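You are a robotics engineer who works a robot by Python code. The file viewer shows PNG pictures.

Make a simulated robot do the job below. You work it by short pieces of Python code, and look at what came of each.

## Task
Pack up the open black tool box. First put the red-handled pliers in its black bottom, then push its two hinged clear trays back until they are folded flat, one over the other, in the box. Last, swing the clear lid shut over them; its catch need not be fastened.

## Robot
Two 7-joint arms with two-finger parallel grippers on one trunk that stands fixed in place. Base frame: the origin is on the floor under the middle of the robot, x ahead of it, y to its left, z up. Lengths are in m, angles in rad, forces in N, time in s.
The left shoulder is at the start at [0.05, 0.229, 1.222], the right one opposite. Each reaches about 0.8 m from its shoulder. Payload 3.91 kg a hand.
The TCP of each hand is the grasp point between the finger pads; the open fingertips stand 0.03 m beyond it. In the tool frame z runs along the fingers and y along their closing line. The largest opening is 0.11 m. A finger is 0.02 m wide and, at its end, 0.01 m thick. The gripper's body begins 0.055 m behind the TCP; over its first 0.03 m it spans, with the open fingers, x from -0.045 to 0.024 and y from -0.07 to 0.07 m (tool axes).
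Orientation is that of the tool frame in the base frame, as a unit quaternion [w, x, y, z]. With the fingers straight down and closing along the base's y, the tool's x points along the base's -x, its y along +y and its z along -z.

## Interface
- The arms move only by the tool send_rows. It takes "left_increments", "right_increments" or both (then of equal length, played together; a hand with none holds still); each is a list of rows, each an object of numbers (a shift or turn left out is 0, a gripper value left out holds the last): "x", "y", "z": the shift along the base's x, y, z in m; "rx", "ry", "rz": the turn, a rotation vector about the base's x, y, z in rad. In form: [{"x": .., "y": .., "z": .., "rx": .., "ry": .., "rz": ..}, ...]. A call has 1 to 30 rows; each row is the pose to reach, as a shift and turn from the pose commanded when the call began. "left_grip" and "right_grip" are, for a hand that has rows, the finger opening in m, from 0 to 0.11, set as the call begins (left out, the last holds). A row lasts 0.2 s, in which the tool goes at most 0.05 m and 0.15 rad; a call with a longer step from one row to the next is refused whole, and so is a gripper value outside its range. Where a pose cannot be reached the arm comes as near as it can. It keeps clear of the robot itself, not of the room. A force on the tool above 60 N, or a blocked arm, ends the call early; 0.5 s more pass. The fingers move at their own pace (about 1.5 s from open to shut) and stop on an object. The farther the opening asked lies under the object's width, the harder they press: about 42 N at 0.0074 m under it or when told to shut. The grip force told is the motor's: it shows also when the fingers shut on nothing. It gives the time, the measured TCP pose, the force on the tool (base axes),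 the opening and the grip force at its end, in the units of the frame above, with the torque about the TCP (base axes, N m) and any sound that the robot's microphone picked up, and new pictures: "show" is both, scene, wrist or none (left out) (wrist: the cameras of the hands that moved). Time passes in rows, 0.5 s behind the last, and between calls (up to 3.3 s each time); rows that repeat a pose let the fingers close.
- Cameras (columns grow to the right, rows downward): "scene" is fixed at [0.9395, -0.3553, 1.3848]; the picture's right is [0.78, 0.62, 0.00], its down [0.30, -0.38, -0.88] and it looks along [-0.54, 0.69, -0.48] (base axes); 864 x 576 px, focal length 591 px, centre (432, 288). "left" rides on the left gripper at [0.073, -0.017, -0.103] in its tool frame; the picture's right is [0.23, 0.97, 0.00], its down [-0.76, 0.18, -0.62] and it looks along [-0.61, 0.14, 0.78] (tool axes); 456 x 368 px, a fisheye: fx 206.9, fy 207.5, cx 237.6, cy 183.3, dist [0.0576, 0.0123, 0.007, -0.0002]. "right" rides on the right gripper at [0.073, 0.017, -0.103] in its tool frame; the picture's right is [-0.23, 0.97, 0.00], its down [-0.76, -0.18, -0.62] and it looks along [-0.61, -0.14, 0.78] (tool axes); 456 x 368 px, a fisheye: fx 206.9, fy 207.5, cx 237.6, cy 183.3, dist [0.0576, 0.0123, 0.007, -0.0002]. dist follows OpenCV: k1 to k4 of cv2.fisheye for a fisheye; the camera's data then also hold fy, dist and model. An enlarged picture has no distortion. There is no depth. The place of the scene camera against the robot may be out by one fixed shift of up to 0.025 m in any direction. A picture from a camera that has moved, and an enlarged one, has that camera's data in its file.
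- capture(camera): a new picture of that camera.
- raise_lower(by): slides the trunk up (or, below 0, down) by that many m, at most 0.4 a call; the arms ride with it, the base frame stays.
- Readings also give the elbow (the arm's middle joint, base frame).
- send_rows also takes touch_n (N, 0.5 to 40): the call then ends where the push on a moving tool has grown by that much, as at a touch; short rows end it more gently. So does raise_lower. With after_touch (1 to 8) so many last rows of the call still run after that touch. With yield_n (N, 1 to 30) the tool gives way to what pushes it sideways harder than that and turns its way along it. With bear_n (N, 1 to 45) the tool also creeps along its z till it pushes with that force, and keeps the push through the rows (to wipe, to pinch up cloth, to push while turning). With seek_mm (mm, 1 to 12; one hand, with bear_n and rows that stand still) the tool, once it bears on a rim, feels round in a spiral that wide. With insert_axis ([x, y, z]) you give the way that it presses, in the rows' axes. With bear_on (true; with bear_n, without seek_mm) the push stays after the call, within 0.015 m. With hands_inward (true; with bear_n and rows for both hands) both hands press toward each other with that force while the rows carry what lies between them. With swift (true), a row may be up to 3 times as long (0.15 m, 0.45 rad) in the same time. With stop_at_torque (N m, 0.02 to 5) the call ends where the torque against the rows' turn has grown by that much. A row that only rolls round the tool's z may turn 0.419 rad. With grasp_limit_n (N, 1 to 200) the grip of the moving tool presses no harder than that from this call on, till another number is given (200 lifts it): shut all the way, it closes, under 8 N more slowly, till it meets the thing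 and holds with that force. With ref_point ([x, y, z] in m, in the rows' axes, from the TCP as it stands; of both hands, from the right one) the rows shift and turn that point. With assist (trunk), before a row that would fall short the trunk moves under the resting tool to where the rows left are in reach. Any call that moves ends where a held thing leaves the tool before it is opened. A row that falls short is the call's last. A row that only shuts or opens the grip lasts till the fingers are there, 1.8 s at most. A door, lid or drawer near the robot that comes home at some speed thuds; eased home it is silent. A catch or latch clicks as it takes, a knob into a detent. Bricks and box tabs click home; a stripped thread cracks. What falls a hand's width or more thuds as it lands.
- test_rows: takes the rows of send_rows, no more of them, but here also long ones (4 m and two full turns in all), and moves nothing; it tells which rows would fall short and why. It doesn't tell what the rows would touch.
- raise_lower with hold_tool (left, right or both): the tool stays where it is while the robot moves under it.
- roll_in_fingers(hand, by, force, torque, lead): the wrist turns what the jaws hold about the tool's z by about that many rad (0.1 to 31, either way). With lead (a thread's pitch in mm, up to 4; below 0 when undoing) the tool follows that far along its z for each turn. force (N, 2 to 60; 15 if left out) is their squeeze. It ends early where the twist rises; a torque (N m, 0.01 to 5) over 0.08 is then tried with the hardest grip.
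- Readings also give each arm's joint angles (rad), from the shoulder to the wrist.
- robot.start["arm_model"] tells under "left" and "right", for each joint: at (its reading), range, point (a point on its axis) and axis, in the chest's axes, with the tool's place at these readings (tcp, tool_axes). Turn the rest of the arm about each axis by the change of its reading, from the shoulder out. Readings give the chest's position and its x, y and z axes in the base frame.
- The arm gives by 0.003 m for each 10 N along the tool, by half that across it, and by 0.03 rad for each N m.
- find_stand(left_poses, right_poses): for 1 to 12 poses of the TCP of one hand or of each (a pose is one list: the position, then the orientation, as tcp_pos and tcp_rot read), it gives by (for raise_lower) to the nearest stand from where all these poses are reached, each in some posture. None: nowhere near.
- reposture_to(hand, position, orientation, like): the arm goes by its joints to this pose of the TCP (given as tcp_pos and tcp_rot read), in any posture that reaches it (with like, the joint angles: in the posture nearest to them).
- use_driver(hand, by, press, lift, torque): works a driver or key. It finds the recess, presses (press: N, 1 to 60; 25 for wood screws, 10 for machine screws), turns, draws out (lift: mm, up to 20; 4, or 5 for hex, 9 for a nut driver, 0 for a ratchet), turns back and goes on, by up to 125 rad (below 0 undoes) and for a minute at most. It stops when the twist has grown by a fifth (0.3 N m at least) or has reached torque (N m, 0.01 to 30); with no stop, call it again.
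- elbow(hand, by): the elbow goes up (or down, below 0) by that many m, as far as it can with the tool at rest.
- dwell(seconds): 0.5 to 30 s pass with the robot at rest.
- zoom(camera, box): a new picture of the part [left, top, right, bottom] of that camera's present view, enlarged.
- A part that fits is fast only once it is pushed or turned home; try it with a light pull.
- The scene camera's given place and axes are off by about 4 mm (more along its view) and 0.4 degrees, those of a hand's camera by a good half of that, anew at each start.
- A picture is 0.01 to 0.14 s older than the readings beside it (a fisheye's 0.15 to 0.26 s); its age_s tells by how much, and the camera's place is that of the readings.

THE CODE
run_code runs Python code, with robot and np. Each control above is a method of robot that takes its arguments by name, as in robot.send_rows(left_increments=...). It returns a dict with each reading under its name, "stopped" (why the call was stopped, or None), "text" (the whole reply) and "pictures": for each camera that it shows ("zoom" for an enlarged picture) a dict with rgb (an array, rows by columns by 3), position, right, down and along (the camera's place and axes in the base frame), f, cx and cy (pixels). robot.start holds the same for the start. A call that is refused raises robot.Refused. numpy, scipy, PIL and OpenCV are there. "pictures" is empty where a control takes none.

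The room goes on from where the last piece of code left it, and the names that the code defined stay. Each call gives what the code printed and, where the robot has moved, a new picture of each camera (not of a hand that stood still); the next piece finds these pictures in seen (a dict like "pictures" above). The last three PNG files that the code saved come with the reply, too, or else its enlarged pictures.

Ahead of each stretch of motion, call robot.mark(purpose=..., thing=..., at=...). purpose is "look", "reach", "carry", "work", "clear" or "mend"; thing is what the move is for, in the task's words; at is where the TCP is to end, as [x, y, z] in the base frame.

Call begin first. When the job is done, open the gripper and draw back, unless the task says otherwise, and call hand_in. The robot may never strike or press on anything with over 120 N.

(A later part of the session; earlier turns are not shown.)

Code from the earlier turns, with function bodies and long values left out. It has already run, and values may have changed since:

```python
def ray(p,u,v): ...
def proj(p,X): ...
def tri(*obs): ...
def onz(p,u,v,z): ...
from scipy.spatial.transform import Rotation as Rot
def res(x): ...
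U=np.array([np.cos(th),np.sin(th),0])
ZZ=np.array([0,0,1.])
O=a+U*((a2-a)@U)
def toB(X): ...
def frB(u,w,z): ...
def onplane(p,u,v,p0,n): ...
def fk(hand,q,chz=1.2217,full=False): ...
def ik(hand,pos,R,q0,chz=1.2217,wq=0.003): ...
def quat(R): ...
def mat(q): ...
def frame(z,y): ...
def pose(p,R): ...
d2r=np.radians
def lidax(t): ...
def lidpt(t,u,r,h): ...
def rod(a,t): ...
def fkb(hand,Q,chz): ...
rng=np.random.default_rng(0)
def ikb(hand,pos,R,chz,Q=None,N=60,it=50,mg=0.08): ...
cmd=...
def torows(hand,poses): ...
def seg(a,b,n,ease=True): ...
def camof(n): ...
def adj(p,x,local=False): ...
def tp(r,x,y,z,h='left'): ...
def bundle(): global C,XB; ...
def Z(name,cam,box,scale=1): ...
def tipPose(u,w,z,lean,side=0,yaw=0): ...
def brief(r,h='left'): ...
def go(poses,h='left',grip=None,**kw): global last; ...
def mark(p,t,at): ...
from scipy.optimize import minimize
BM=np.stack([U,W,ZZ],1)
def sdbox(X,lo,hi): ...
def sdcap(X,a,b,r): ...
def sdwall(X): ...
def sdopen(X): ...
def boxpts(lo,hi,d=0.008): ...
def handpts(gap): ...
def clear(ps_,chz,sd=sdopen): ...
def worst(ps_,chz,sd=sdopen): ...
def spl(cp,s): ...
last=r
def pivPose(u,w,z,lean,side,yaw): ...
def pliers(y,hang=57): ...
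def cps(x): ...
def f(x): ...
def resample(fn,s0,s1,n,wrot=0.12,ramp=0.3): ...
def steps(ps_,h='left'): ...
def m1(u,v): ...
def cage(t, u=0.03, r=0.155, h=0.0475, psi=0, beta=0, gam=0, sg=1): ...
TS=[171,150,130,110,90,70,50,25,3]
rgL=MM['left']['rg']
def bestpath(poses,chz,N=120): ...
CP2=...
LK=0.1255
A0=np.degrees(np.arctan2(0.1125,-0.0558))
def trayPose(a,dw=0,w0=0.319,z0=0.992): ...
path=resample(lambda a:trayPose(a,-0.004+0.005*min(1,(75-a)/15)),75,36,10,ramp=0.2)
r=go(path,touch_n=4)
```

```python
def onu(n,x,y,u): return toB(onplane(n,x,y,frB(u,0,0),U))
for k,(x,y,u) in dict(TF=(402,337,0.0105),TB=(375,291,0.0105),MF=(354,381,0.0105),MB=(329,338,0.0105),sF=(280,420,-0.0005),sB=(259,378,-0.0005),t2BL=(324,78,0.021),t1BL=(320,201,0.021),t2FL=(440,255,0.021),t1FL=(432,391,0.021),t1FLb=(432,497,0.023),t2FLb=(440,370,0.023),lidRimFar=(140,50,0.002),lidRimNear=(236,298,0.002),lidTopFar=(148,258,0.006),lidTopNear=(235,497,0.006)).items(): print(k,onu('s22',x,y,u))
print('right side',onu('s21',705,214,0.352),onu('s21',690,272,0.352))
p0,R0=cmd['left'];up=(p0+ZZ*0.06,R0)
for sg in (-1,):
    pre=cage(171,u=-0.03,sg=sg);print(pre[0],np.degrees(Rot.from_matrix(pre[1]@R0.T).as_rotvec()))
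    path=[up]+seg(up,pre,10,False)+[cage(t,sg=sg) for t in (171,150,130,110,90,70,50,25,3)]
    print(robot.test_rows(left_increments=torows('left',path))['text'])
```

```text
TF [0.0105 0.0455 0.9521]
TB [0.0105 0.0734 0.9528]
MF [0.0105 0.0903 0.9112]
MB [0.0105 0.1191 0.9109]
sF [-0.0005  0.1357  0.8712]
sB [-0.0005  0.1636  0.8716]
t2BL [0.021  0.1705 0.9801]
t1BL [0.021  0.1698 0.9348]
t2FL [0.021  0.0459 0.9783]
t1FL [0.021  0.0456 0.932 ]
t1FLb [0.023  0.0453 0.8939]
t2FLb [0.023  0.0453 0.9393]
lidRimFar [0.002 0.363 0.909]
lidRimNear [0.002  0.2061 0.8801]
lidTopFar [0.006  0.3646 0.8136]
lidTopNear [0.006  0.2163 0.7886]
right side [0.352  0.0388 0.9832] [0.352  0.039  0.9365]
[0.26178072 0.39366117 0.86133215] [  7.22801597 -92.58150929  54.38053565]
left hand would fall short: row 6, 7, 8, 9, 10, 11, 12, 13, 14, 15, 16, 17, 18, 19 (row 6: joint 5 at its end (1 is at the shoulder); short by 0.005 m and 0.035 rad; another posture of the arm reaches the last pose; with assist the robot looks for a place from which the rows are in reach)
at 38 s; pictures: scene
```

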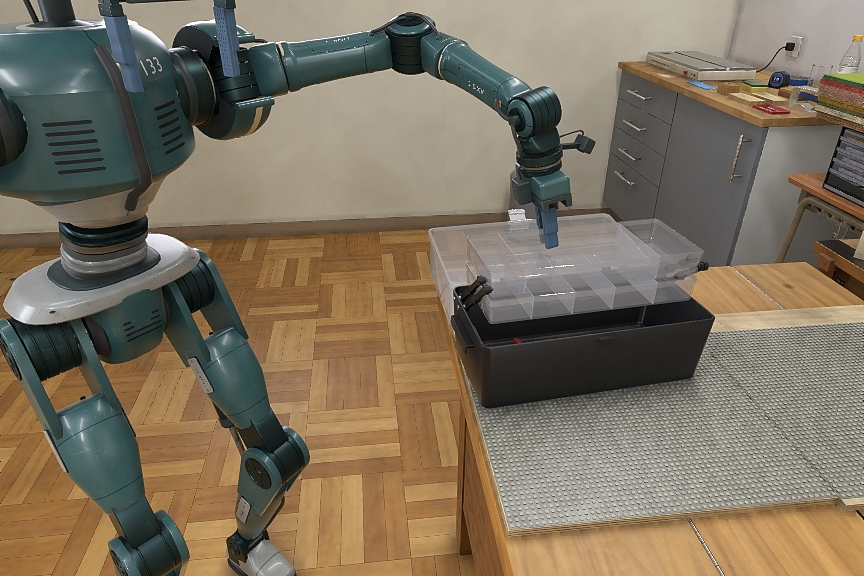

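```python
HW,HZ=0.186,0.884
def toL(X,t):
    er,eh=lidax(t);d=X-frB(0,HW,HZ);return np.stack([d@U,d@er,d@eh],-1)
def sdfold(X):
    return np.min([sdbox(X,[0,0,0.76],[0.374,0.184,0.884]),sdbox(X,[-0.016,0.045,0.845],[0,0.135,0.868]),sdbox(X,[0.018,0.041,0.89],[0.355,0.174,0.98]),sdcap(X,[0.016,0.136,0.872],[0.016,0.0455,0.952],0.007),sdbox(X,[-0.035,-0.8,0.6],[1,0.45,0.766])],0)
def handclear(p,R,gap,t=171.5):
    pr=handpts(gap);X=np.r_[np.concatenate(list(pr.values())),[[0,0,-0.19]]]@R.T+p;rd=np.r_[np.zeros(len(X)-1),0.05]
    return round((sdfold((X-O)@BM)-rd).min()*1000),round((sdbox(toL(X,t),[0,0,0],[0.374,0.186,0.097])-rd).min()*1000)
chz2=1.266
qn=np.array(last['left_joint angles'])
pre=cage(171.5,u=-0.05,sg=-1)
Q,e,ps=ikb('left',pre[0],pre[1],chz2,N=300,it=60,mg=0.05);ok=np.where((e<1e-3))[0];ok=ok[np.argsort(((Q[ok]-qn)**2).sum(1))]
for i in ok[::max(1,len(ok)//25)]:
    QQ=qn+(Q[i]-qn)*np.linspace(0,1,21)[:,None];p,Rt,pp,_=fkb('left',QQ,chz2)
    d=(p[-1]-p[0]);d/=np.linalg.norm(d)
    print(Q[i].round(2),ps[i,3].round(2),'dev',np.linalg.norm(np.cross(p-p[0],d),axis=1).max().round(2),'minz',p[:,2].min().round(2),np.min([handclear(a,b,0.012) for a,b in zip(p,Rt)],0))
```

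```text
[-0.14  0.83 -1.13  1.79 -1.07 -1.95  0.5 ] [0.03 0.44 1.04] dev 0.26 minz 0.86 [-43   3]
[-0.15  0.82 -1.11  1.79 -1.08 -1.94  0.49] [0.03 0.44 1.04] dev 0.26 minz 0.86 [-43   4]
[-0.17  0.81 -1.09  1.79 -1.1  -1.93  0.48] [0.02 0.44 1.04] dev 0.27 minz 0.86 [-43   5]
[-0.18  0.81 -1.07  1.79 -1.1  -1.92  0.48] [0.02 0.44 1.04] dev 0.27 minz 0.86 [-43   6]
[-0.19  0.81 -1.06  1.79 -1.11 -1.92  0.48] [0.02 0.44 1.04] dev 0.27 minz 0.86 [-43   6]
[-0.19  0.81 -1.05  1.79 -1.11 -1.91  0.47] [0.02 0.44 1.04] dev 0.27 minz 0.86 [-42   7]
[-0.2   0.8  -1.05  1.79 -1.12 -1.91  0.47] [0.02 0.44 1.04] dev 0.27 minz 0.86 [-42   7]
[-0.22  0.79 -1.01  1.79 -1.14 -1.89  0.46] [0.01 0.44 1.04] dev 0.27 minz 0.86 [-41   9]
[-0.32  0.74 -0.88  1.79 -1.21 -1.81  0.43] [-0.01  0.43  1.04] dev 0.28 minz 0.86 [-39  17]
[-0.44  0.65 -0.68  1.79 -1.33 -1.68  0.39] [-0.04  0.41  1.03] dev 0.31 minz 0.86 [-33  32]
[-0.49  0.59 -0.6   1.79 -1.38 -1.61  0.37] [-0.06  0.39  1.03] dev 0.32 minz 0.86 [-32  34]
[-0.53  0.55 -0.53  1.79 -1.43 -1.56  0.36] [-0.07  0.38  1.02] dev 0.33 minz 0.86 [-30  36]
[-0.63  0.32 -0.28  1.79 -1.63 -1.3   0.35] [-0.11  0.32  1.02] dev 0.38 minz 0.86 [-18  41]
[-0.68  0.05 -0.04  1.79 -1.87 -1.02  0.41] [-0.13  0.24  1.01] dev 0.43 minz 0.86 [-9 40]
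[-0.67 -0.17  0.14  1.79 -2.11 -0.82  0.52] [-0.12  0.18  1.01] dev 0.47 minz 0.86 [-3 35]
[-0.63 -0.32  0.28  1.79 -2.34 -0.69  0.66] [-0.11  0.14  1.02] dev 0.49 minz 0.86 [ 4 29]
[ 2.92  2.35  2.13  1.79 -1.14 -1.89  0.46] [0.01 0.44 1.04] dev 0.97 minz 0.75 [49 50]
[ 2.79  2.42  2.32  1.79 -1.24 -1.78  0.42] [-0.02  0.42  1.03] dev 0.97 minz 0.74 [49 50]
[-0.62 -0.35  0.31  1.79  0.75  0.67 -2.45] [-0.11  0.13  1.02] dev 0.51 minz 0.86 [ 2 27]
[-0.64 -0.31  0.27  1.79  0.82  0.7  -2.49] [-0.11  0.14  1.02] dev 0.51 minz 0.86 [ 0 29]
[-0.18  0.81 -1.07  1.79  2.04  1.92 -2.66] [0.02 0.44 1.04] dev 0.29 minz 0.86 [-15  33]
[-0.19  0.81 -1.05  1.79  2.03  1.91 -2.67] [0.02 0.44 1.04] dev 0.29 minz 0.86 [-16  33]
[-0.65 -0.24  0.21  1.79  0.93  0.76 -2.56] [-0.12  0.16  1.01] dev 0.49 minz 0.86 [-2 32]
[-0.4   0.68 -0.75  1.79  1.85  1.73 -2.74] [-0.03  0.41  1.03] dev 0.32 minz 0.86 [-18  37]
[ 2.92  2.35  2.13  1.79  2.    1.89 -2.68] [0.01 0.44 1.04] dev 0.77 minz 0.84 [49 50]
[ 2.73  2.46  2.4   1.79  1.85  1.72 -2.74] [-0.03  0.41  1.03] dev 0.79 minz 0.84 [49 50]
at 38 s; pictures: none, as the robot has not moved
```

```python
def track(q,poses,chz,sub=6):
    out=[];p,R,_,_=fkb('left',np.array([q]),chz);a=(p[0],R[0])
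    for b in poses:
        for k in seg(a,b,sub,False):
            Q,e,ps=ikb('left',k[0],k[1],chz,Q=[q],it=15,mg=0.02);q=Q[0]
        out.append(np.r_[q,e[0],ps[0,3]]);a=b
    return np.array(out)
print('check of the emulation',track([1.401,0.485,-2.086,0.71,-1.216,1.119,-0.379],[tipPose(*spl(CP2,s)) for s in np.linspace(0,1,12)],1.191)[-1].round(2))
for sg in (1,-1):
    Q,c,E=bestpath([cage(t,psi=ps_,sg=sg) for t,ps_ in zip(TS,[80,80,80,75,65,50,35,20,15])],1.266);print(sg,c);print(np.c_[Q,E].round(2))
HP12=np.concatenate(list(handpts(0.03).values()))[::3]
def clr(p,Rt,t=171.5):
    X=np.einsum('nij,kj->nki',Rt,HP12)+p[:,None]
    return np.minimum(sdfold((X-O)@BM),sdbox(toL(X,t),[0,0,0],[0.374,0.186,0.097])).min(1)
pre=cage(171.5,u=-0.05,sg=-1)
qe=ikb('left',pre[0],pre[1],chz2,Q=[[-0.44,0.65,-0.68,1.79,-1.33,-1.68,0.39]])[0][0]
def twoleg(qm):
    s=np.linspace(0,1,13)[:,None];return np.r_[qn+(qm-qn)*s,(qm+(qe-qm)*s)[1:]]
def f(qm):
    QQ=twoleg(qm);p,Rt,pp,_=fkb('left',QQ,chz2)
    Lp=np.linalg.norm(np.diff(p,axis=0),axis=1).sum();Lr=Rot.from_matrix(Rt[1:]@Rt[:-1].transpose(0,2,1)).magnitude().sum()
    return Lp+0.1*Lr+0.05*np.linalg.norm(np.diff(QQ,axis=0),axis=1).sum()+300*(np.maximum(0,0.045-clr(p,Rt))**2).sum()
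bd=[(a+0.15,b-0.15) for a,b in rgL];bd[5]=(-1.85,-0.45)
res_=[]
for q0 in ([0.8,1.1,-1.5,2.0,-1.3,-0.6,0.7],[0.3,1.2,-0.8,2.0,-1.5,-0.6,0.7],[1.0,1.0,-1.5,1.8,-0.6,-1.0,0.0]):
    s_=minimize(f,q0,method='L-BFGS-B',bounds=bd,options=dict(maxfun=700));res_.append(s_);print(s_.fun,s_.x.round(2))
qm=min(res_,key=lambda s:s.fun).x
p,Rt,pp,_=fkb('left',twoleg(qm),chz2);print(np.c_[(p-O)@BM,Rt[:,:,2]@BM,pp[:,3],clr(p,Rt)].round(2)[::2])
```

```text
check of the emulation [ 2.39  1.46 -2.28  1.63 -1.66  1.56  1.03  0.    0.1   0.54  1.22]
1 10.119125451561219
[[-0.16  0.17  1.12  1.31  1.62 -1.62 -0.21  0.01  0.3   0.97]
 [-0.25  0.19  1.05  1.8   1.36 -1.57  0.19 -0.02  0.31  0.97]
 [-0.17  0.31  0.93  2.09  1.04 -1.77  0.54  0.01  0.34  0.98]
 [-0.06  0.58  0.56  2.24  0.79 -1.92  0.94  0.05  0.41  1.01]
 [ 0.6  -0.34  0.57  2.2  -0.8  -1.95 -0.13  0.23  0.14  1.03]
 [ 0.42 -0.19  0.07  2.01 -1.   -1.88  0.15  0.19  0.17  1.  ]
 [ 0.39 -0.1  -0.22  1.73 -1.18 -1.79  0.26  0.19  0.19  0.99]
 [ 0.39 -0.07 -0.4   1.37 -1.34 -1.65  0.23  0.19  0.2   0.99]
 [ 0.48 -0.08 -0.51  0.98 -1.38 -1.62  0.18  0.21  0.2   1.  ]]
-1 11.27066905217422
[[-0.21  0.2   1.05  1.31 -1.45  1.56 -0.21 -0.    0.31  0.97]
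 [-0.36  0.26  0.98  1.8  -1.68  1.45  0.21 -0.04  0.32  0.99]
 [-0.42  0.5   0.84  2.09 -1.93  1.5   0.67 -0.04  0.39  1.02]
 [-0.17  0.73  0.54  2.24 -2.24  1.78  1.06  0.03  0.44  1.04]
 [ 0.55  1.2  -0.51  2.2  -2.24  1.84  1.57  0.13  0.51  1.17]
 [ 1.61  0.91 -1.83  2.01 -2.18  1.91  1.83  0.26  0.46  1.27]
 [ 1.83  0.38 -2.38  1.73 -1.99  1.81  1.86  0.34  0.33  1.33]
 [ 1.57  0.12 -2.47  1.37 -2.17  1.91  1.48  0.36  0.25  1.25]
 [ 1.28  0.03 -2.39  0.98 -2.46  1.92  0.98  0.34  0.22  1.16]]
1.5899089990761963 [ 1.98  1.04 -2.42  2.33 -0.26 -1.05  0.47]
1.7658965733960685 [ 0.38 -0.13 -0.87  0.59 -1.77 -1.85  0.42]
1.765299608800564 [ 0.39 -0.13 -0.87  0.57 -1.77 -1.85  0.49]
[[ 0.15  0.16  1.06  0.21  0.   -0.98  0.23  0.48  1.31  0.05]
 [ 0.09  0.08  1.05  0.06 -0.38 -0.92  0.23  0.48  1.31  0.04]
 [ 0.02  0.03  1.07 -0.08 -0.67 -0.73  0.22  0.48  1.31  0.06]
 [-0.03 -0.    1.11 -0.12 -0.87 -0.48  0.22  0.48  1.32  0.11]
 [-0.06 -0.01  1.13 -0.01 -0.96 -0.26  0.22  0.49  1.32  0.13]
 [-0.06  0.01  1.15  0.21 -0.96 -0.16  0.21  0.49  1.32  0.14]
 [-0.05  0.05  1.14  0.48 -0.86 -0.18  0.21  0.49  1.32  0.14]
 [-0.07  0.03  1.11  0.47 -0.87 -0.1   0.24  0.48  1.26  0.12]
 [-0.08  0.02  1.07  0.54 -0.84 -0.04  0.24  0.46  1.18  0.1 ]
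 [-0.08  0.04  1.02  0.67 -0.74 -0.01  0.21  0.45  1.11  0.08]
 [-0.07  0.1   0.96  0.83 -0.55 -0.03  0.14  0.43  1.05  0.06]
 [-0.07  0.2   0.9   0.96 -0.28 -0.05  0.05  0.42  1.02  0.04]
 [-0.08  0.35  0.86  1.   -0.   -0.   -0.04  0.41  1.03  0.05]]
at 38 s; pictures: none, as the robot has not moved
```

```python
def cageR(t,psi,beta,sg=-1,gam=0): return cage(t,psi=psi,beta=beta,sg=sg,gam=gam)[1]
def trackb(Q,PP,RR,chz):
    # batch tracking: PP (T,N,3), RR (T,N,3,3)
    out=[];err=[];el=[]
    for p,R in zip(PP,RR):
        Q,e,ps=ikb('left',p,R,chz,Q=Q,it=4,mg=0.0);out.append(Q);err.append(e);el.append(ps[:,3])
    return np.array(out),np.array(err),np.array(el)
TK=np.array([171.5,130,90,52,3]);TT=np.linspace(171.5,3,30)
def family(x,chz_):
    psi=np.interp(-TT,-TK,x[:5]);be=np.interp(-TT,-TK,x[5:10])
    sw=[cage(t,u=0.02,r=0.168,psi=a,beta=b,sg=-1) for t,a,b in zip(TT,psi,be)]
    st=(cmd['left'][0]+ZZ*0.06,cmd['left'][1]);pr=(sw[0][0]-0.07*sw[0][1][:,2],sw[0][1])
    tr=seg(st,pr,16,False);tr=[(p+ZZ*0.07*np.sin(np.pi*(i+1)/16),R) for i,(p,R) in enumerate(tr)]
    return [st]+tr+seg(pr,sw[0],2,False)+sw[1:]
lo=np.array([-30,-30,-30,-30,-30,-35,-35,-25,-15,0]);hi=np.array([100,100,100,100,60,0,10,12,12,22])
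bestF={}
for chz_ in (1.191,1.266):
    mu=(lo+hi)/2;sd=(hi-lo)/2.5
    for itn in range(5):
        X=np.clip(mu+sd*rng.standard_normal((150,10)),lo,hi);F=[family(x,chz_) for x in X]
        PP=np.array([[k[0] for k in f_] for f_ in F]).transpose(1,0,2);RR=np.array([[k[1] for k in f_] for f_ in F]).transpose(1,0,2,3)
        Qs,E,EL=trackb(np.tile(qn,(150,1)),PP,RR,chz_)
        mg=np.minimum(Qs-rgL[:,0],rgL[:,1]-Qs).min((0,2));Lq=np.linalg.norm(np.diff(Qs,axis=0),axis=2).sum(0)
        cost=10*E.max(0)-np.minimum(mg,0.3)+0.02*Lq
        i=np.argsort(cost);mu=X[i[:20]].mean(0);sd=X[i[:20]].std(0)+1
    b=i[0];bestF[chz_]=X[b];print(chz_,X[b].round(),'err',E[:,b].max().round(4),'margin',mg[b].round(2),'Lq',Lq[b].round(1));print(np.c_[Qs[:,b],EL[:,b]].round(2)[[0,8,18,22,26,30,34,38,42,47]])
```

```text
1.191 [100.  86. 100.  41.  14. -30. -20.  10.  12.  22.] err 0.0 margin 0.14 Lq 6.8
[[ 1.98  1.   -2.07  1.36 -1.53  1.4   1.2   0.22  0.48  1.25]
 [ 2.17  1.72 -1.98  1.8  -1.4   1.37  0.91  0.03  0.54  1.17]
 [ 2.32  2.27 -2.4   1.68 -1.15  1.22  0.14 -0.08  0.47  1.05]
 [ 2.07  2.15 -2.08  2.   -1.4   1.23  0.71 -0.08  0.5   1.11]
 [ 2.03  1.89 -1.88  2.12 -1.52  1.45  1.15 -0.02  0.53  1.15]
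 [ 2.06  1.57 -1.86  1.93 -1.33  1.58  1.26  0.07  0.54  1.19]
 [ 2.07  1.2  -1.89  1.9  -1.49  1.67  1.54  0.17  0.51  1.25]
 [ 2.    0.71 -2.07  1.92 -1.9   1.84  1.67  0.28  0.42  1.29]
 [ 1.88  0.39 -2.21  1.7  -2.03  1.85  1.43  0.33  0.33  1.27]
 [ 1.71  0.16 -2.36  1.44 -2.11  1.73  0.98  0.36  0.27  1.22]]
1.266 [ 91. 100.  84.  56.   9. -35. -17. -20.  -1.  21.] err 0.0 margin 0.0 Lq 6.9
[[ 1.84  1.   -2.11  1.36 -1.57  1.23  1.25  0.23  0.48  1.31]
 [ 2.01  1.74 -2.06  1.88 -1.53  1.14  1.01  0.02  0.54  1.24]
 [ 2.39  2.37 -2.56  1.66 -1.34  1.03  0.18 -0.08  0.45  1.1 ]
 [ 2.22  2.14 -2.38  1.86 -1.44  1.15  0.55 -0.07  0.5   1.16]
 [ 2.2   1.85 -2.27  1.95 -1.49  1.36  0.96  0.    0.53  1.21]
 [ 2.17  1.32 -2.28  1.94 -1.52  1.53  1.47  0.13  0.53  1.31]
 [ 2.06  0.81 -2.29  1.76 -1.49  1.66  1.7   0.26  0.44  1.36]
 [ 1.92  0.44 -2.33  1.57 -1.6   1.74  1.71  0.33  0.35  1.35]
 [ 1.77  0.14 -2.45  1.4  -1.8   1.74  1.53  0.36  0.26  1.31]
 [ 1.6   0.03 -2.56  1.34 -2.11  1.57  1.11  0.36  0.23  1.26]]
at 38 s; pictures: none, as the robot has not moved
```

```python
HL=0.095
def lidPose(t,u,r,h,psi,beta,finger='top'):
    R=cageR(t,psi,beta);y={'top':-0.055,'rim':0.055,'mid':0}[finger]
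    return (lidpt(t,u,r,h)-R@np.array([0,y,0.03]),R)
def tips(ps_,t): return [toL(ps_[0]+ps_[1]@np.array([0,y,0.03]),t).round(4) for y in (-0.055,0.055)]
def key(t,u,r,h,psi,beta,finger):
    a,b=tips(lidPose(t,u,r,h,psi,beta,finger),t);return np.r_[t,(a+b)/2,psi,beta]
KEYS=np.array([key(171.5,0.04,0.158,0.105,90,-25,'top'),key(135,0.04,0.155,0.101,88,-14,'top'),key(95,0.04,0.147,0.095,75,4,'top'),
  key(68,0.027,0.158,-0.011,52,11,'rim'),key(48,0.022,0.163,-0.006,36,13,'rim'),key(39,0.009,0.1715,-0.003,30,15,'rim'),key(20,0.009,0.1705,-0.0035,22,18,'rim'),key(4.5,0.009,0.166,-0.0035,14,20,'rim')])
from scipy.interpolate import PchipInterpolator
def swing(t):
    k=PchipInterpolator(KEYS[::-1,0],KEYS[::-1,1:])(t);return lidPose(t,*k,'mid')
st=cmd['left'];pre=lidPose(171.5,0.04,0.205,0.105,90,-28)
def tipw(ps_): return ps_[0]+0.03*ps_[1][:,2]
a=toB(tipw(st));b=toB(tipw(pre));print(a,b)
CP3=np.array([np.r_[a,0],np.r_[a+[0,0.002,0.07],0],[0.13,0.26,1.06,0.25],[0.07,0.39,1.02,0.7],np.r_[b+[0,0.035,0.05],1],np.r_[b,1]])
rv=Rot.from_matrix(pre[1]@st[1].T).as_rotvec()
def trans(s):
    y=spl(CP3,s);R=Rot.from_rotvec(rv*y[3]).as_matrix()@st[1];return (frB(*y[:3])-0.03*R[:,2],R)
def sdlid(X):
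    ins=np.clip(X[...,2]/HL,0,1)*0.006+0.0015
    q=np.stack([np.abs(X[...,0]-0.187)-(0.187-ins),np.abs(X[...,1]-0.094)-(0.092-ins)],-1)
    d2=np.abs(np.linalg.norm(np.maximum(q,0),axis=-1)+np.minimum(q.max(-1),0))-0.0015
    q=np.stack([d2,np.abs(X[...,2]-HL/2)-HL/2],-1)
    return np.min([np.linalg.norm(np.maximum(q,0),axis=-1)+np.minimum(q.max(-1),0),sdbox(X,[0.006,0.008,HL-0.003],[0.368,0.18,HL]),sdbox(X,[0.165,0.185,-0.015],[0.215,0.222,0.005])],0)
H11=np.concatenate(list(handpts(0.11).values()))
def cl2(ps_,t):
    X=ps_[0]+H11@ps_[1].T;return round(sdfold((X-O)@BM).min()*1000),round(sdlid(toL(X,t)).min()*1000)
path=resample(trans,0,1,20,wrot=0.2,ramp=0.25)
print([cl2(k,171.5) for k in path],steps(path))
for t in (171.5,150,130,110,90,70,55,45,40,35,30,25,15,4.5): print(t,*tips(swing(t),t),cl2(swing(t),t))
full=path[1::2]+[swing(t) for t in np.linspace(171.5,4.5,19)]
print(track(qn,full,1.191).round(2)[::2])
print(robot.test_rows(left_increments=torows('left',full))['text'])
```

```text
[0.1608 0.1658 0.9555] [0.04   0.3716 0.8547]
[(-22, 80), (-10, 91), (8, 109), (31, 131), (53, 141), (67, 131), (79, 119), (92, 109), (108, 102), (124, 94), (139, 83), (152, 74), (163, 65), (150, 60), (120, 60), (90, 39), (67, 22), (50, 13), (40, 9), (36, 7)] (np.float64(0.03), 0.083)
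171.5 [0.04  0.158 0.105] [0.04   0.1115 0.0053] (29, 0)
150 [0.0402 0.1567 0.1026] [ 0.0407  0.1207 -0.0013] (101, 0)
130 [0.0399 0.1543 0.1004] [ 0.041   0.1314 -0.0072] (83, 1)
110 [0.0395 0.1508 0.0968] [ 0.0402  0.1464 -0.0131] (62, 1)
90 [0.04   0.1455 0.095 ] [ 0.0367  0.1557 -0.0144] (57, 0)
70 [0.0397 0.1415 0.0967] [ 0.0277  0.158  -0.0113] (41, 2)
55 [0.0414 0.1449 0.0995] [ 0.0239  0.1603 -0.008 ] (20, 2)
45 [0.0398 0.1515 0.1021] [ 0.0183  0.1658 -0.0049] (9, 0)
40 [0.0338 0.157  0.1033] [ 0.0096  0.1713 -0.0031] (11, 1)
35 [0.0348 0.1574 0.103 ] [ 0.0085  0.1714 -0.0029] (8, 1)
30 [0.0366 0.1575 0.1024] [ 0.0085  0.1712 -0.0031] (8, 1)
25 [0.0386 0.1576 0.1017] [ 0.0088  0.1709 -0.0034] (7, 1)
15 [0.0422 0.1578 0.1007] [ 0.009   0.1696 -0.0035] (16, 1)
4.5 [0.0455 0.1569 0.0999] [ 0.009   0.166  -0.0035] (-1, 1)
[[ 1.91  1.01 -2.1   1.37 -1.55  1.3   1.23  0.    0.22  0.48  1.24]
 [ 2.12  1.32 -2.04  1.61 -1.54  1.42  1.16  0.    0.14  0.52  1.23]
 [ 2.22  1.86 -1.94  1.86 -1.48  1.44  0.93  0.   -0.    0.53  1.14]
 [ 2.27  2.28 -2.02  1.84 -1.31  1.36  0.51  0.   -0.09  0.48  1.06]
 [ 2.4   2.43 -2.29  1.69 -1.27  1.25  0.22  0.   -0.09  0.44  1.02]
 [ 2.52  2.44 -2.45  1.69 -1.31  1.15  0.24  0.   -0.07  0.44  1.  ]
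 [ 2.37  2.27 -2.31  1.9  -1.45  1.19  0.6   0.   -0.07  0.48  1.05]
 [ 2.32  2.08 -2.2   2.02 -1.56  1.31  0.93  0.   -0.04  0.51  1.09]
 [ 2.33  1.84 -2.16  2.1  -1.63  1.42  1.22  0.    0.01  0.53  1.14]
 [ 2.33  1.53 -2.18  2.12 -1.69  1.48  1.48  0.    0.08  0.54  1.2 ]
 [ 2.26  1.14 -2.22  2.11 -1.82  1.55  1.71  0.    0.17  0.5   1.27]
 [ 2.14  0.77 -2.27  2.02 -1.92  1.67  1.76  0.    0.25  0.43  1.31]
 [ 2.04  0.46 -2.32  1.86 -1.97  1.75  1.61  0.    0.31  0.35  1.31]
 [ 1.9   0.26 -2.38  1.64 -1.99  1.73  1.35  0.    0.34  0.29  1.28]
 [ 1.77  0.12 -2.48  1.47 -2.04  1.67  1.06  0.    0.36  0.25  1.24]]
every row is in reach
at 38 s; pictures: scene
```

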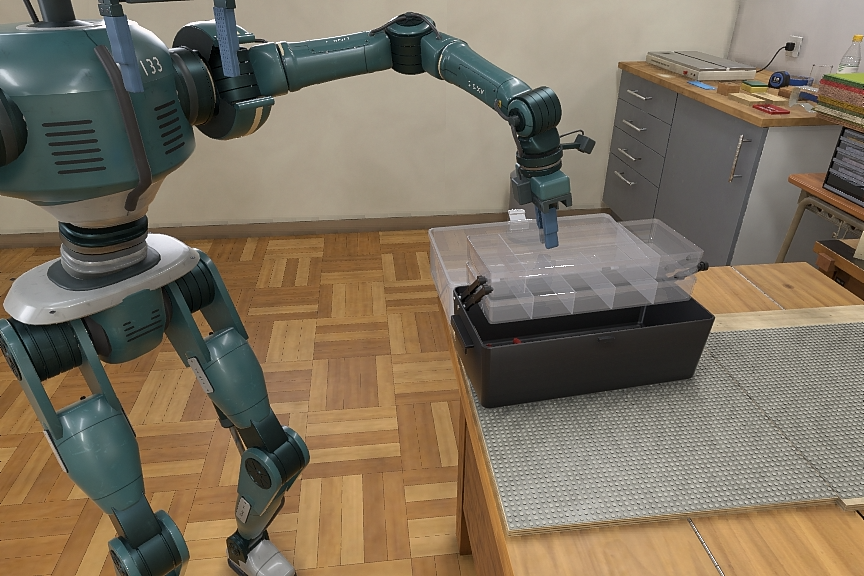

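```python
pre=lidPose(171.5,0.04,0.213,0.103,90,-28);b=toB(tipw(pre))
CP3[-2:]=[np.r_[b+[0,0.03,0.05],1],np.r_[b,1]];rv=Rot.from_matrix(pre[1]@st[1].T).as_rotvec()
path=resample(trans,0,1,20,wrot=0.2,ramp=0.25)
tr=robot.test_rows(left_increments=torows('left',path))['text'];print(steps(path),tr)
if tr.startswith('every'):
    mark('reach','clear lid',path[-1][0])
    r=go(path,grip=0.11)
    Z('s23','scene',[330,130,620,380]);Z('n8','left',[120,60,380,240],2);Z('r5','right',[345,25,440,115],2)
```

```text
(np.float64(0.03), 0.083) every row is in reach
t 42.3 stopped None | tip [0.0368 0.3766 0.8576] F [0.5, -0.4, 0.2] T [-0.01, -0.03, 0.01] gap 0.1101 gf 0.0
   q [2.299, 2.363, -2.349, 1.681, -1.159, 1.131, 0.157] elbow [-0.0968, 0.4572, 1.0371] chest [0.0001, -0.0004, 1.19]
   >> left joints allow a turn about the tool's z of: [3.142, -3.84]
at 42 s; pictures: scene, left, s23.png, n8.png, r5.png
```

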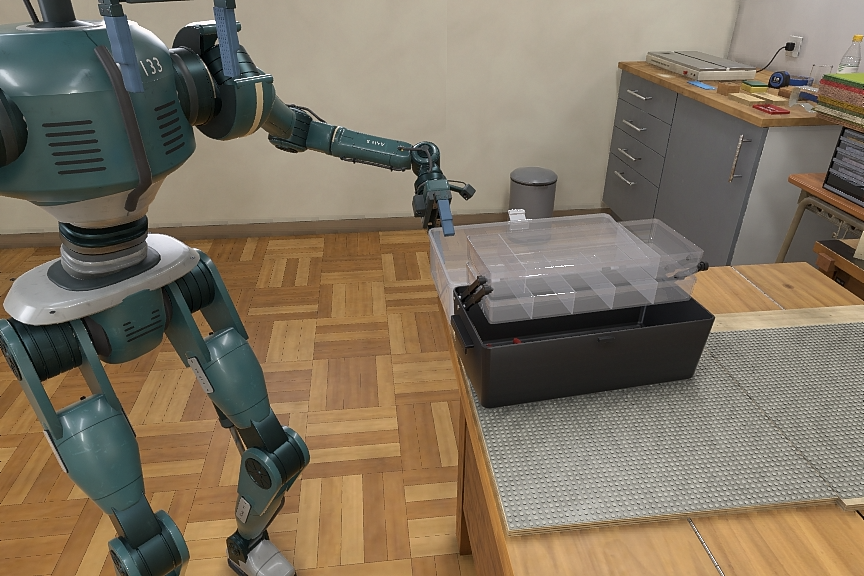

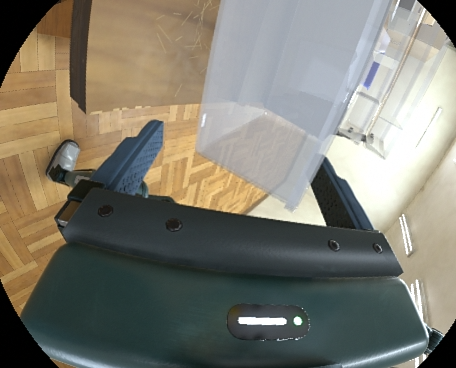

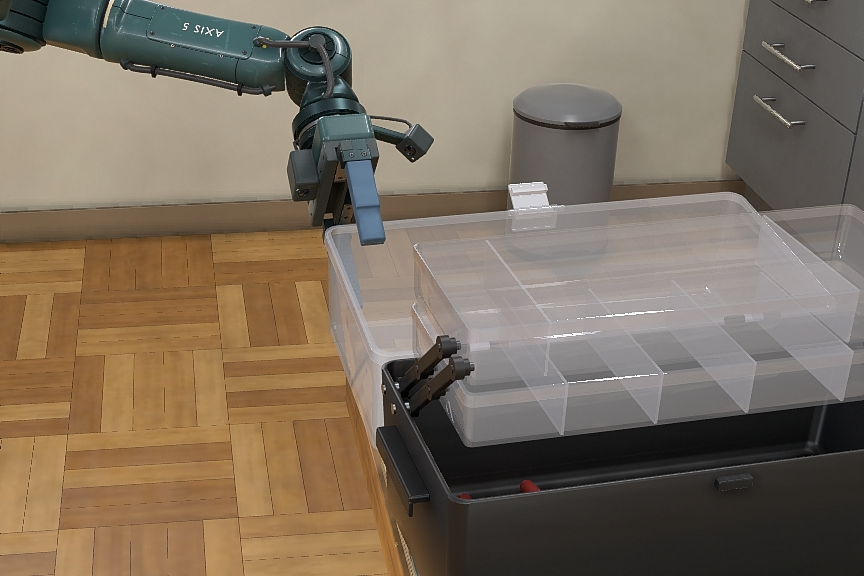

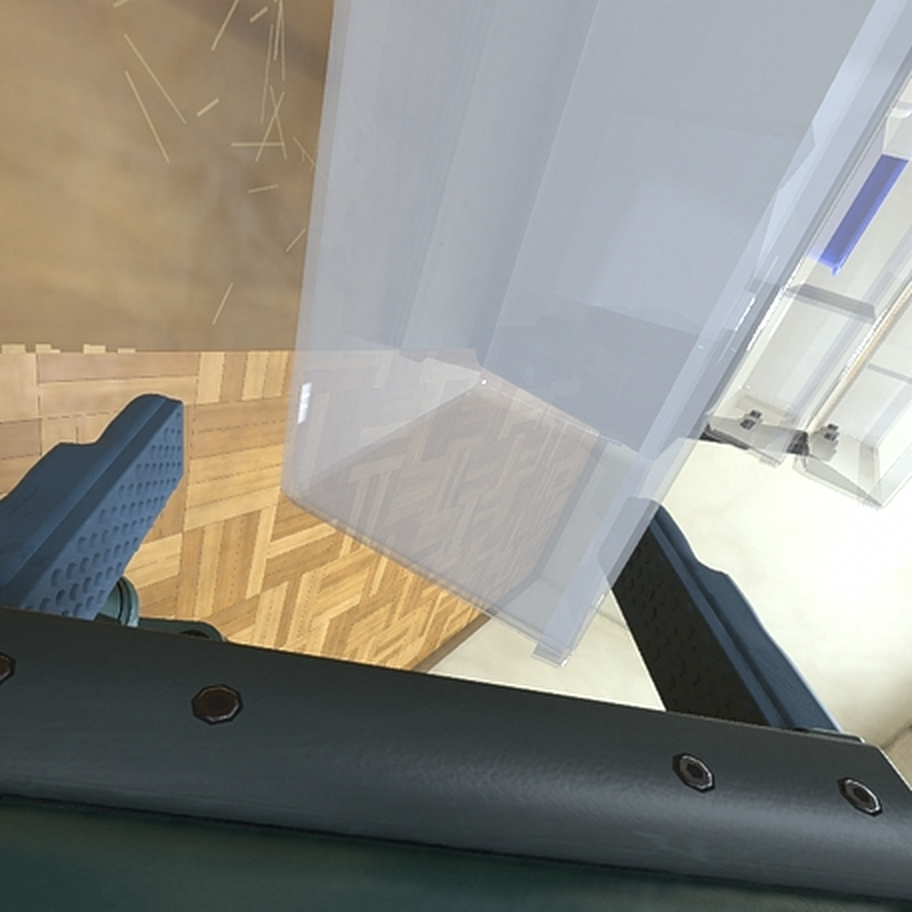

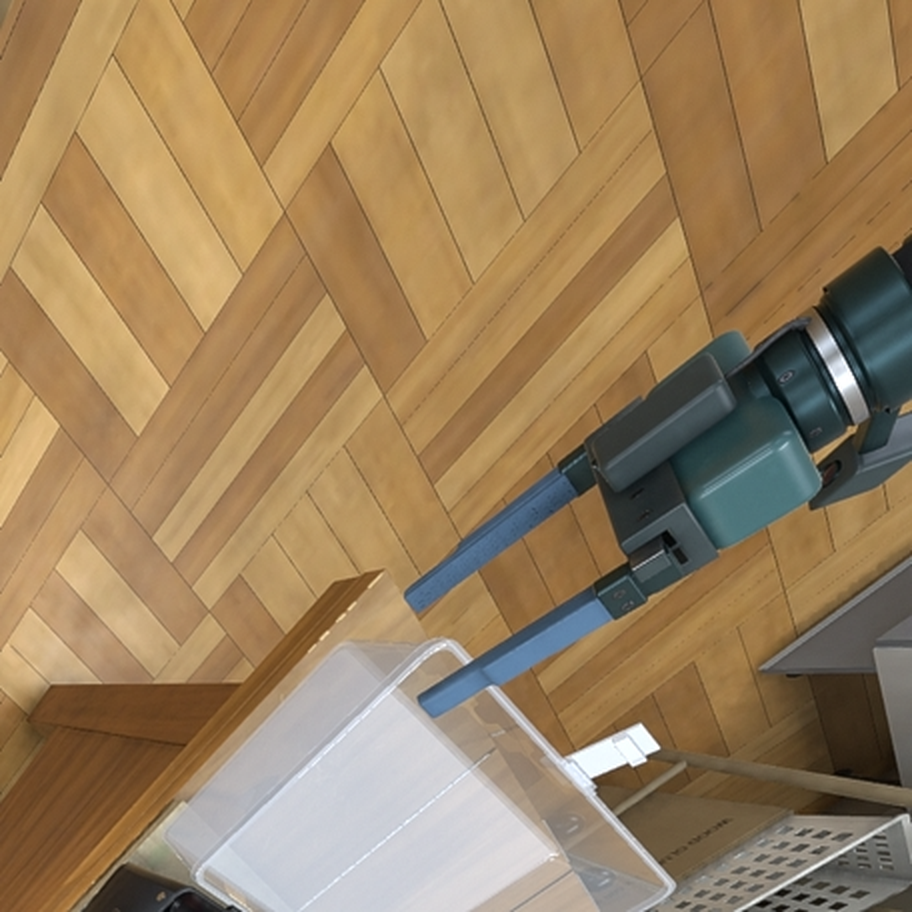

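```python
er,eh=lidax(171.5)
for nm,rr,pp in (('top edge',0.178,((335,0),(310,210),(288,420))),('rim edge',0.184,((912,72),(800,262),(700,432),(570,655)))):
    for x,y in pp: print(nm,toL(onplane('n8',x/2,y/2,lidpt(171.5,0,rr,0),er),171.5).round(4))
for k,o in dict(topC=[('n8',142,247),('l3',217,66),('r5',174,321)],rimC=[('n8',281,332),('l3',243,100),('s3',259,172),('r5',221,320)],topH=[('n8',240,186),('l3',53,176),('r2',155,133)],ftop=[('n8',91,201),('r5',208,307)],frim=[('n8',315,249),('r5',215,358),('s23',384,243)]).items():
    X,e=tri(*o);print(k,toL(X,171.5).round(4),e)
print(tips((np.array(last['left_tcp_pos']),mat(last['left_tcp_rot'])),171.5))
```

```text
top edge [0.1199 0.178  0.0955]
top edge [0.0854 0.178  0.0961]
top edge [0.0348 0.178  0.096 ]
rim edge [ 0.1251  0.184  -0.0009]
rim edge [ 0.1017  0.184  -0.0006]
rim edge [ 0.0721  0.184  -0.0004]
rim edge [ 0.0101  0.184  -0.0001]
topC [0.0106 0.1768 0.0952] [0.0002, 0.0008, 0.0008]
rimC [0.0047 0.1828 0.0014] [0.0011, 0.0008, 0.0012, 0.0006]
topH [0.0132 0.009  0.0969] [0.0026, 0.0024, 0.0002]
ftop [0.0453 0.2112 0.1027] [0.0004, 0.0004]
frim [0.046  0.1576 0.0036] [0.0019, 0.0018, 0.0006]
[array([0.0368, 0.2104, 0.1028]), array([0.0367, 0.1588, 0.0057])]
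at 42 s; pictures: none, as the robot has not moved
```

```python
HL=0.096
KEYS=np.array([key(171.5,0.042,0.159,0.107,90,-25,'top'),key(135,0.042,0.155,0.102,88,-14,'top'),key(95,0.04,0.147,0.096,75,4,'top'),
  key(68,0.027,0.158,-0.010,52,10,'rim'),key(48,0.020,0.164,-0.0055,36,13,'rim'),key(39,0.009,0.1715,-0.003,30,15,'rim'),key(20,0.009,0.1705,-0.0035,22,18,'rim'),key(4.5,0.009,0.166,-0.0035,14,20,'rim')])
ins=[lidPose(171.5,0.041,rr,hh,90,bb) for rr,hh,bb in ((0.206,0.105,-27.7),(0.19,0.109,-27),(0.173,0.111,-26),(0.162,0.111,-25.3))]
sw=resample(swing,171.5,47,25,wrot=0.15,ramp=0.25)
path=ins+[swing(171.5)]+sw
print([cl2(k,171.5) for k in ins])
tr=robot.test_rows(left_increments=torows('left',path))['text'];print(steps(path),tr)
tr2=robot.test_rows(left_increments=torows('left',path[1::2]+[swing(t) for t in np.linspace(42,4.5,8)]))['text'];print(tr2)
if tr.startswith('every') and tr2.startswith('every'):
    mark('work','clear lid',swing(4.5)[0])
    r=go(path)
    Z('s24','scene',[400,90,740,420]);Z('n9','left',[120,60,400,260],2);Z('r6','right',[300,70,420,190],2)
```

```text
[(37, 7), (30, 10), (26, 11), (24, 6)]
(np.float64(0.023), 0.125) every row is in reach
every row is in reach
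t 48.6 stopped None | tip [0.0285 0.1132 1.0326] F [-2.0, -0.8, -1.1] T [0.02, 0.08, -0.03] gap 0.1101 gf 0.1
   q [1.97, 0.604, -2.175, 1.897, -2.033, 1.826, 1.616] elbow [0.298, 0.3892, 1.2864] chest [0.0, -0.0004, 1.1901]
   >> left joints allow a turn about the tool's z of: [4.712, -1.396]
at 49 s; pictures: scene, left, s24.png, n9.png, r6.png
```

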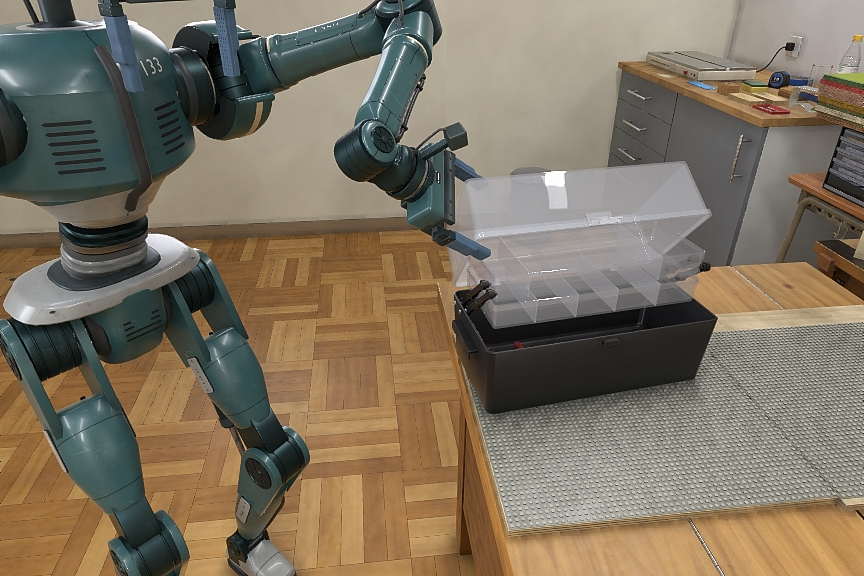

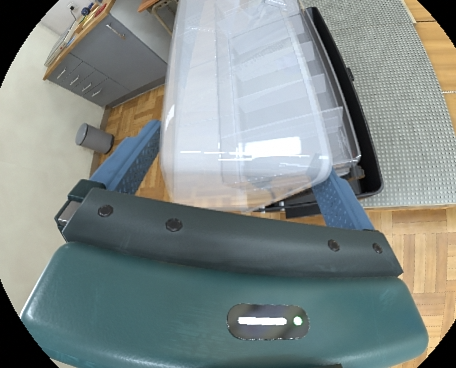

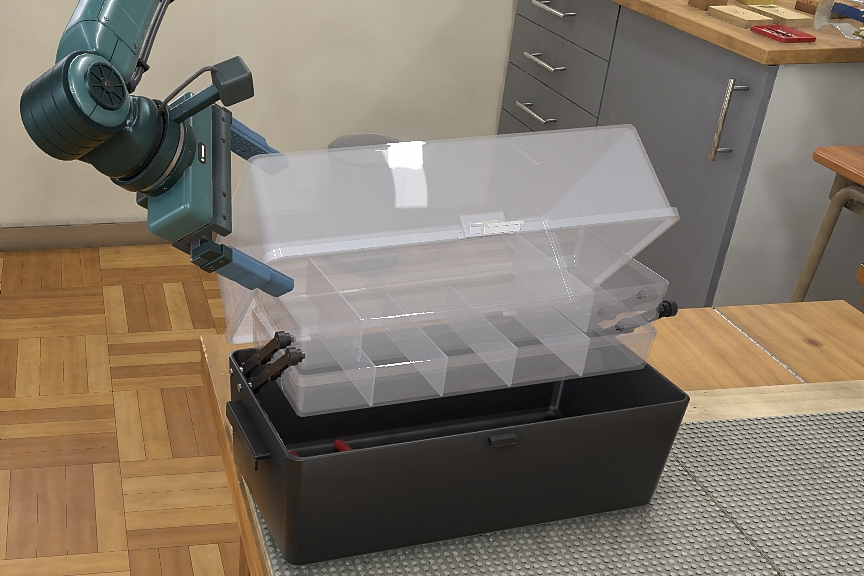

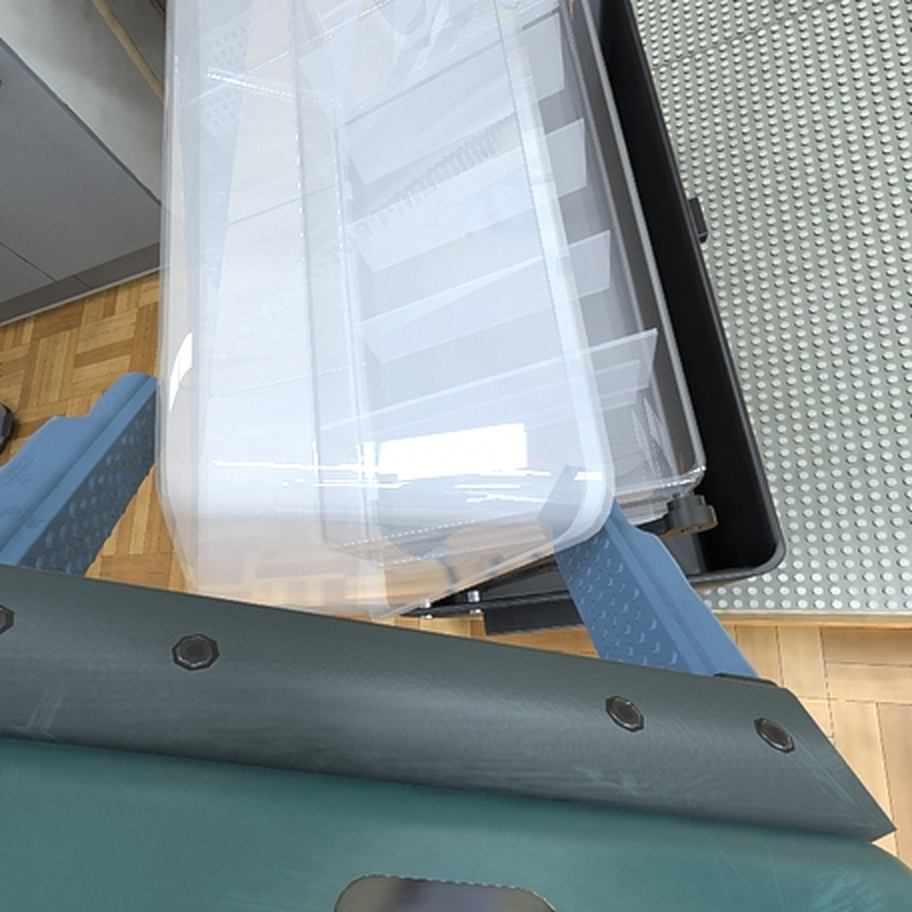

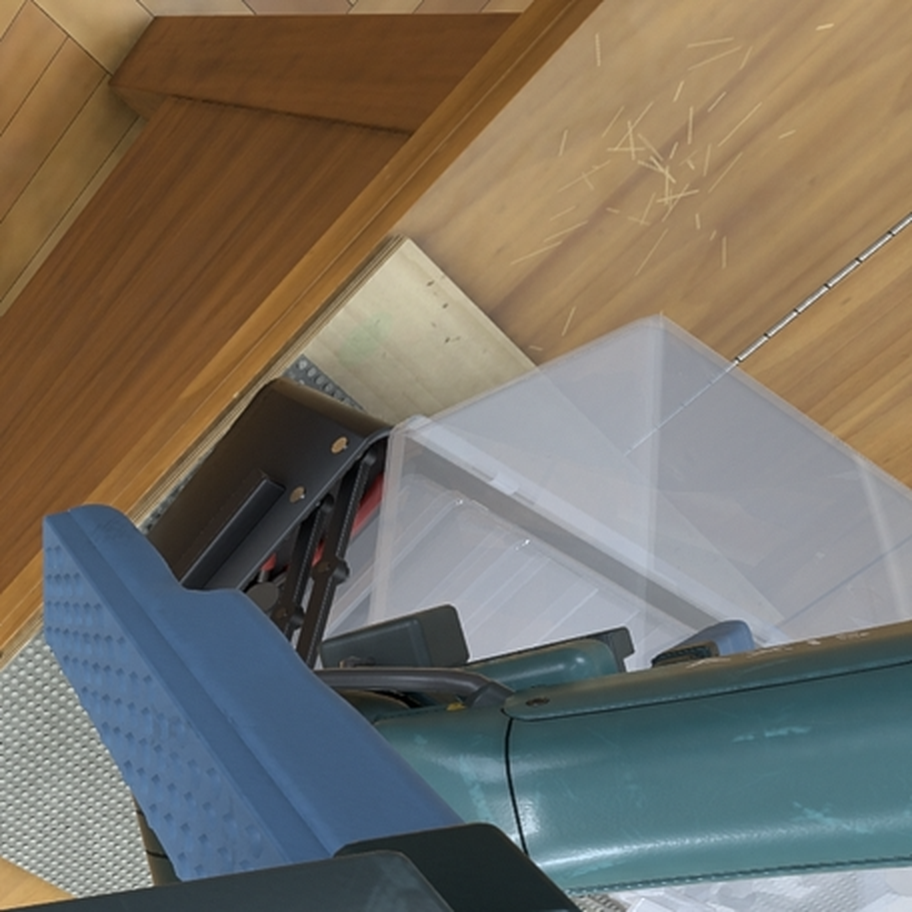

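```python
Z('s25','scene',[430,220,550,370]);Z('s26','scene',[410,150,740,420]);Z('n10','left',[280,130,395,225],2)
print(toB(np.array(last['left_contact_force'])+O))
```

```text
[-1.8776  1.0557 -1.1   ]
at 49 s; pictures: s25.png, s26.png, n10.png
```

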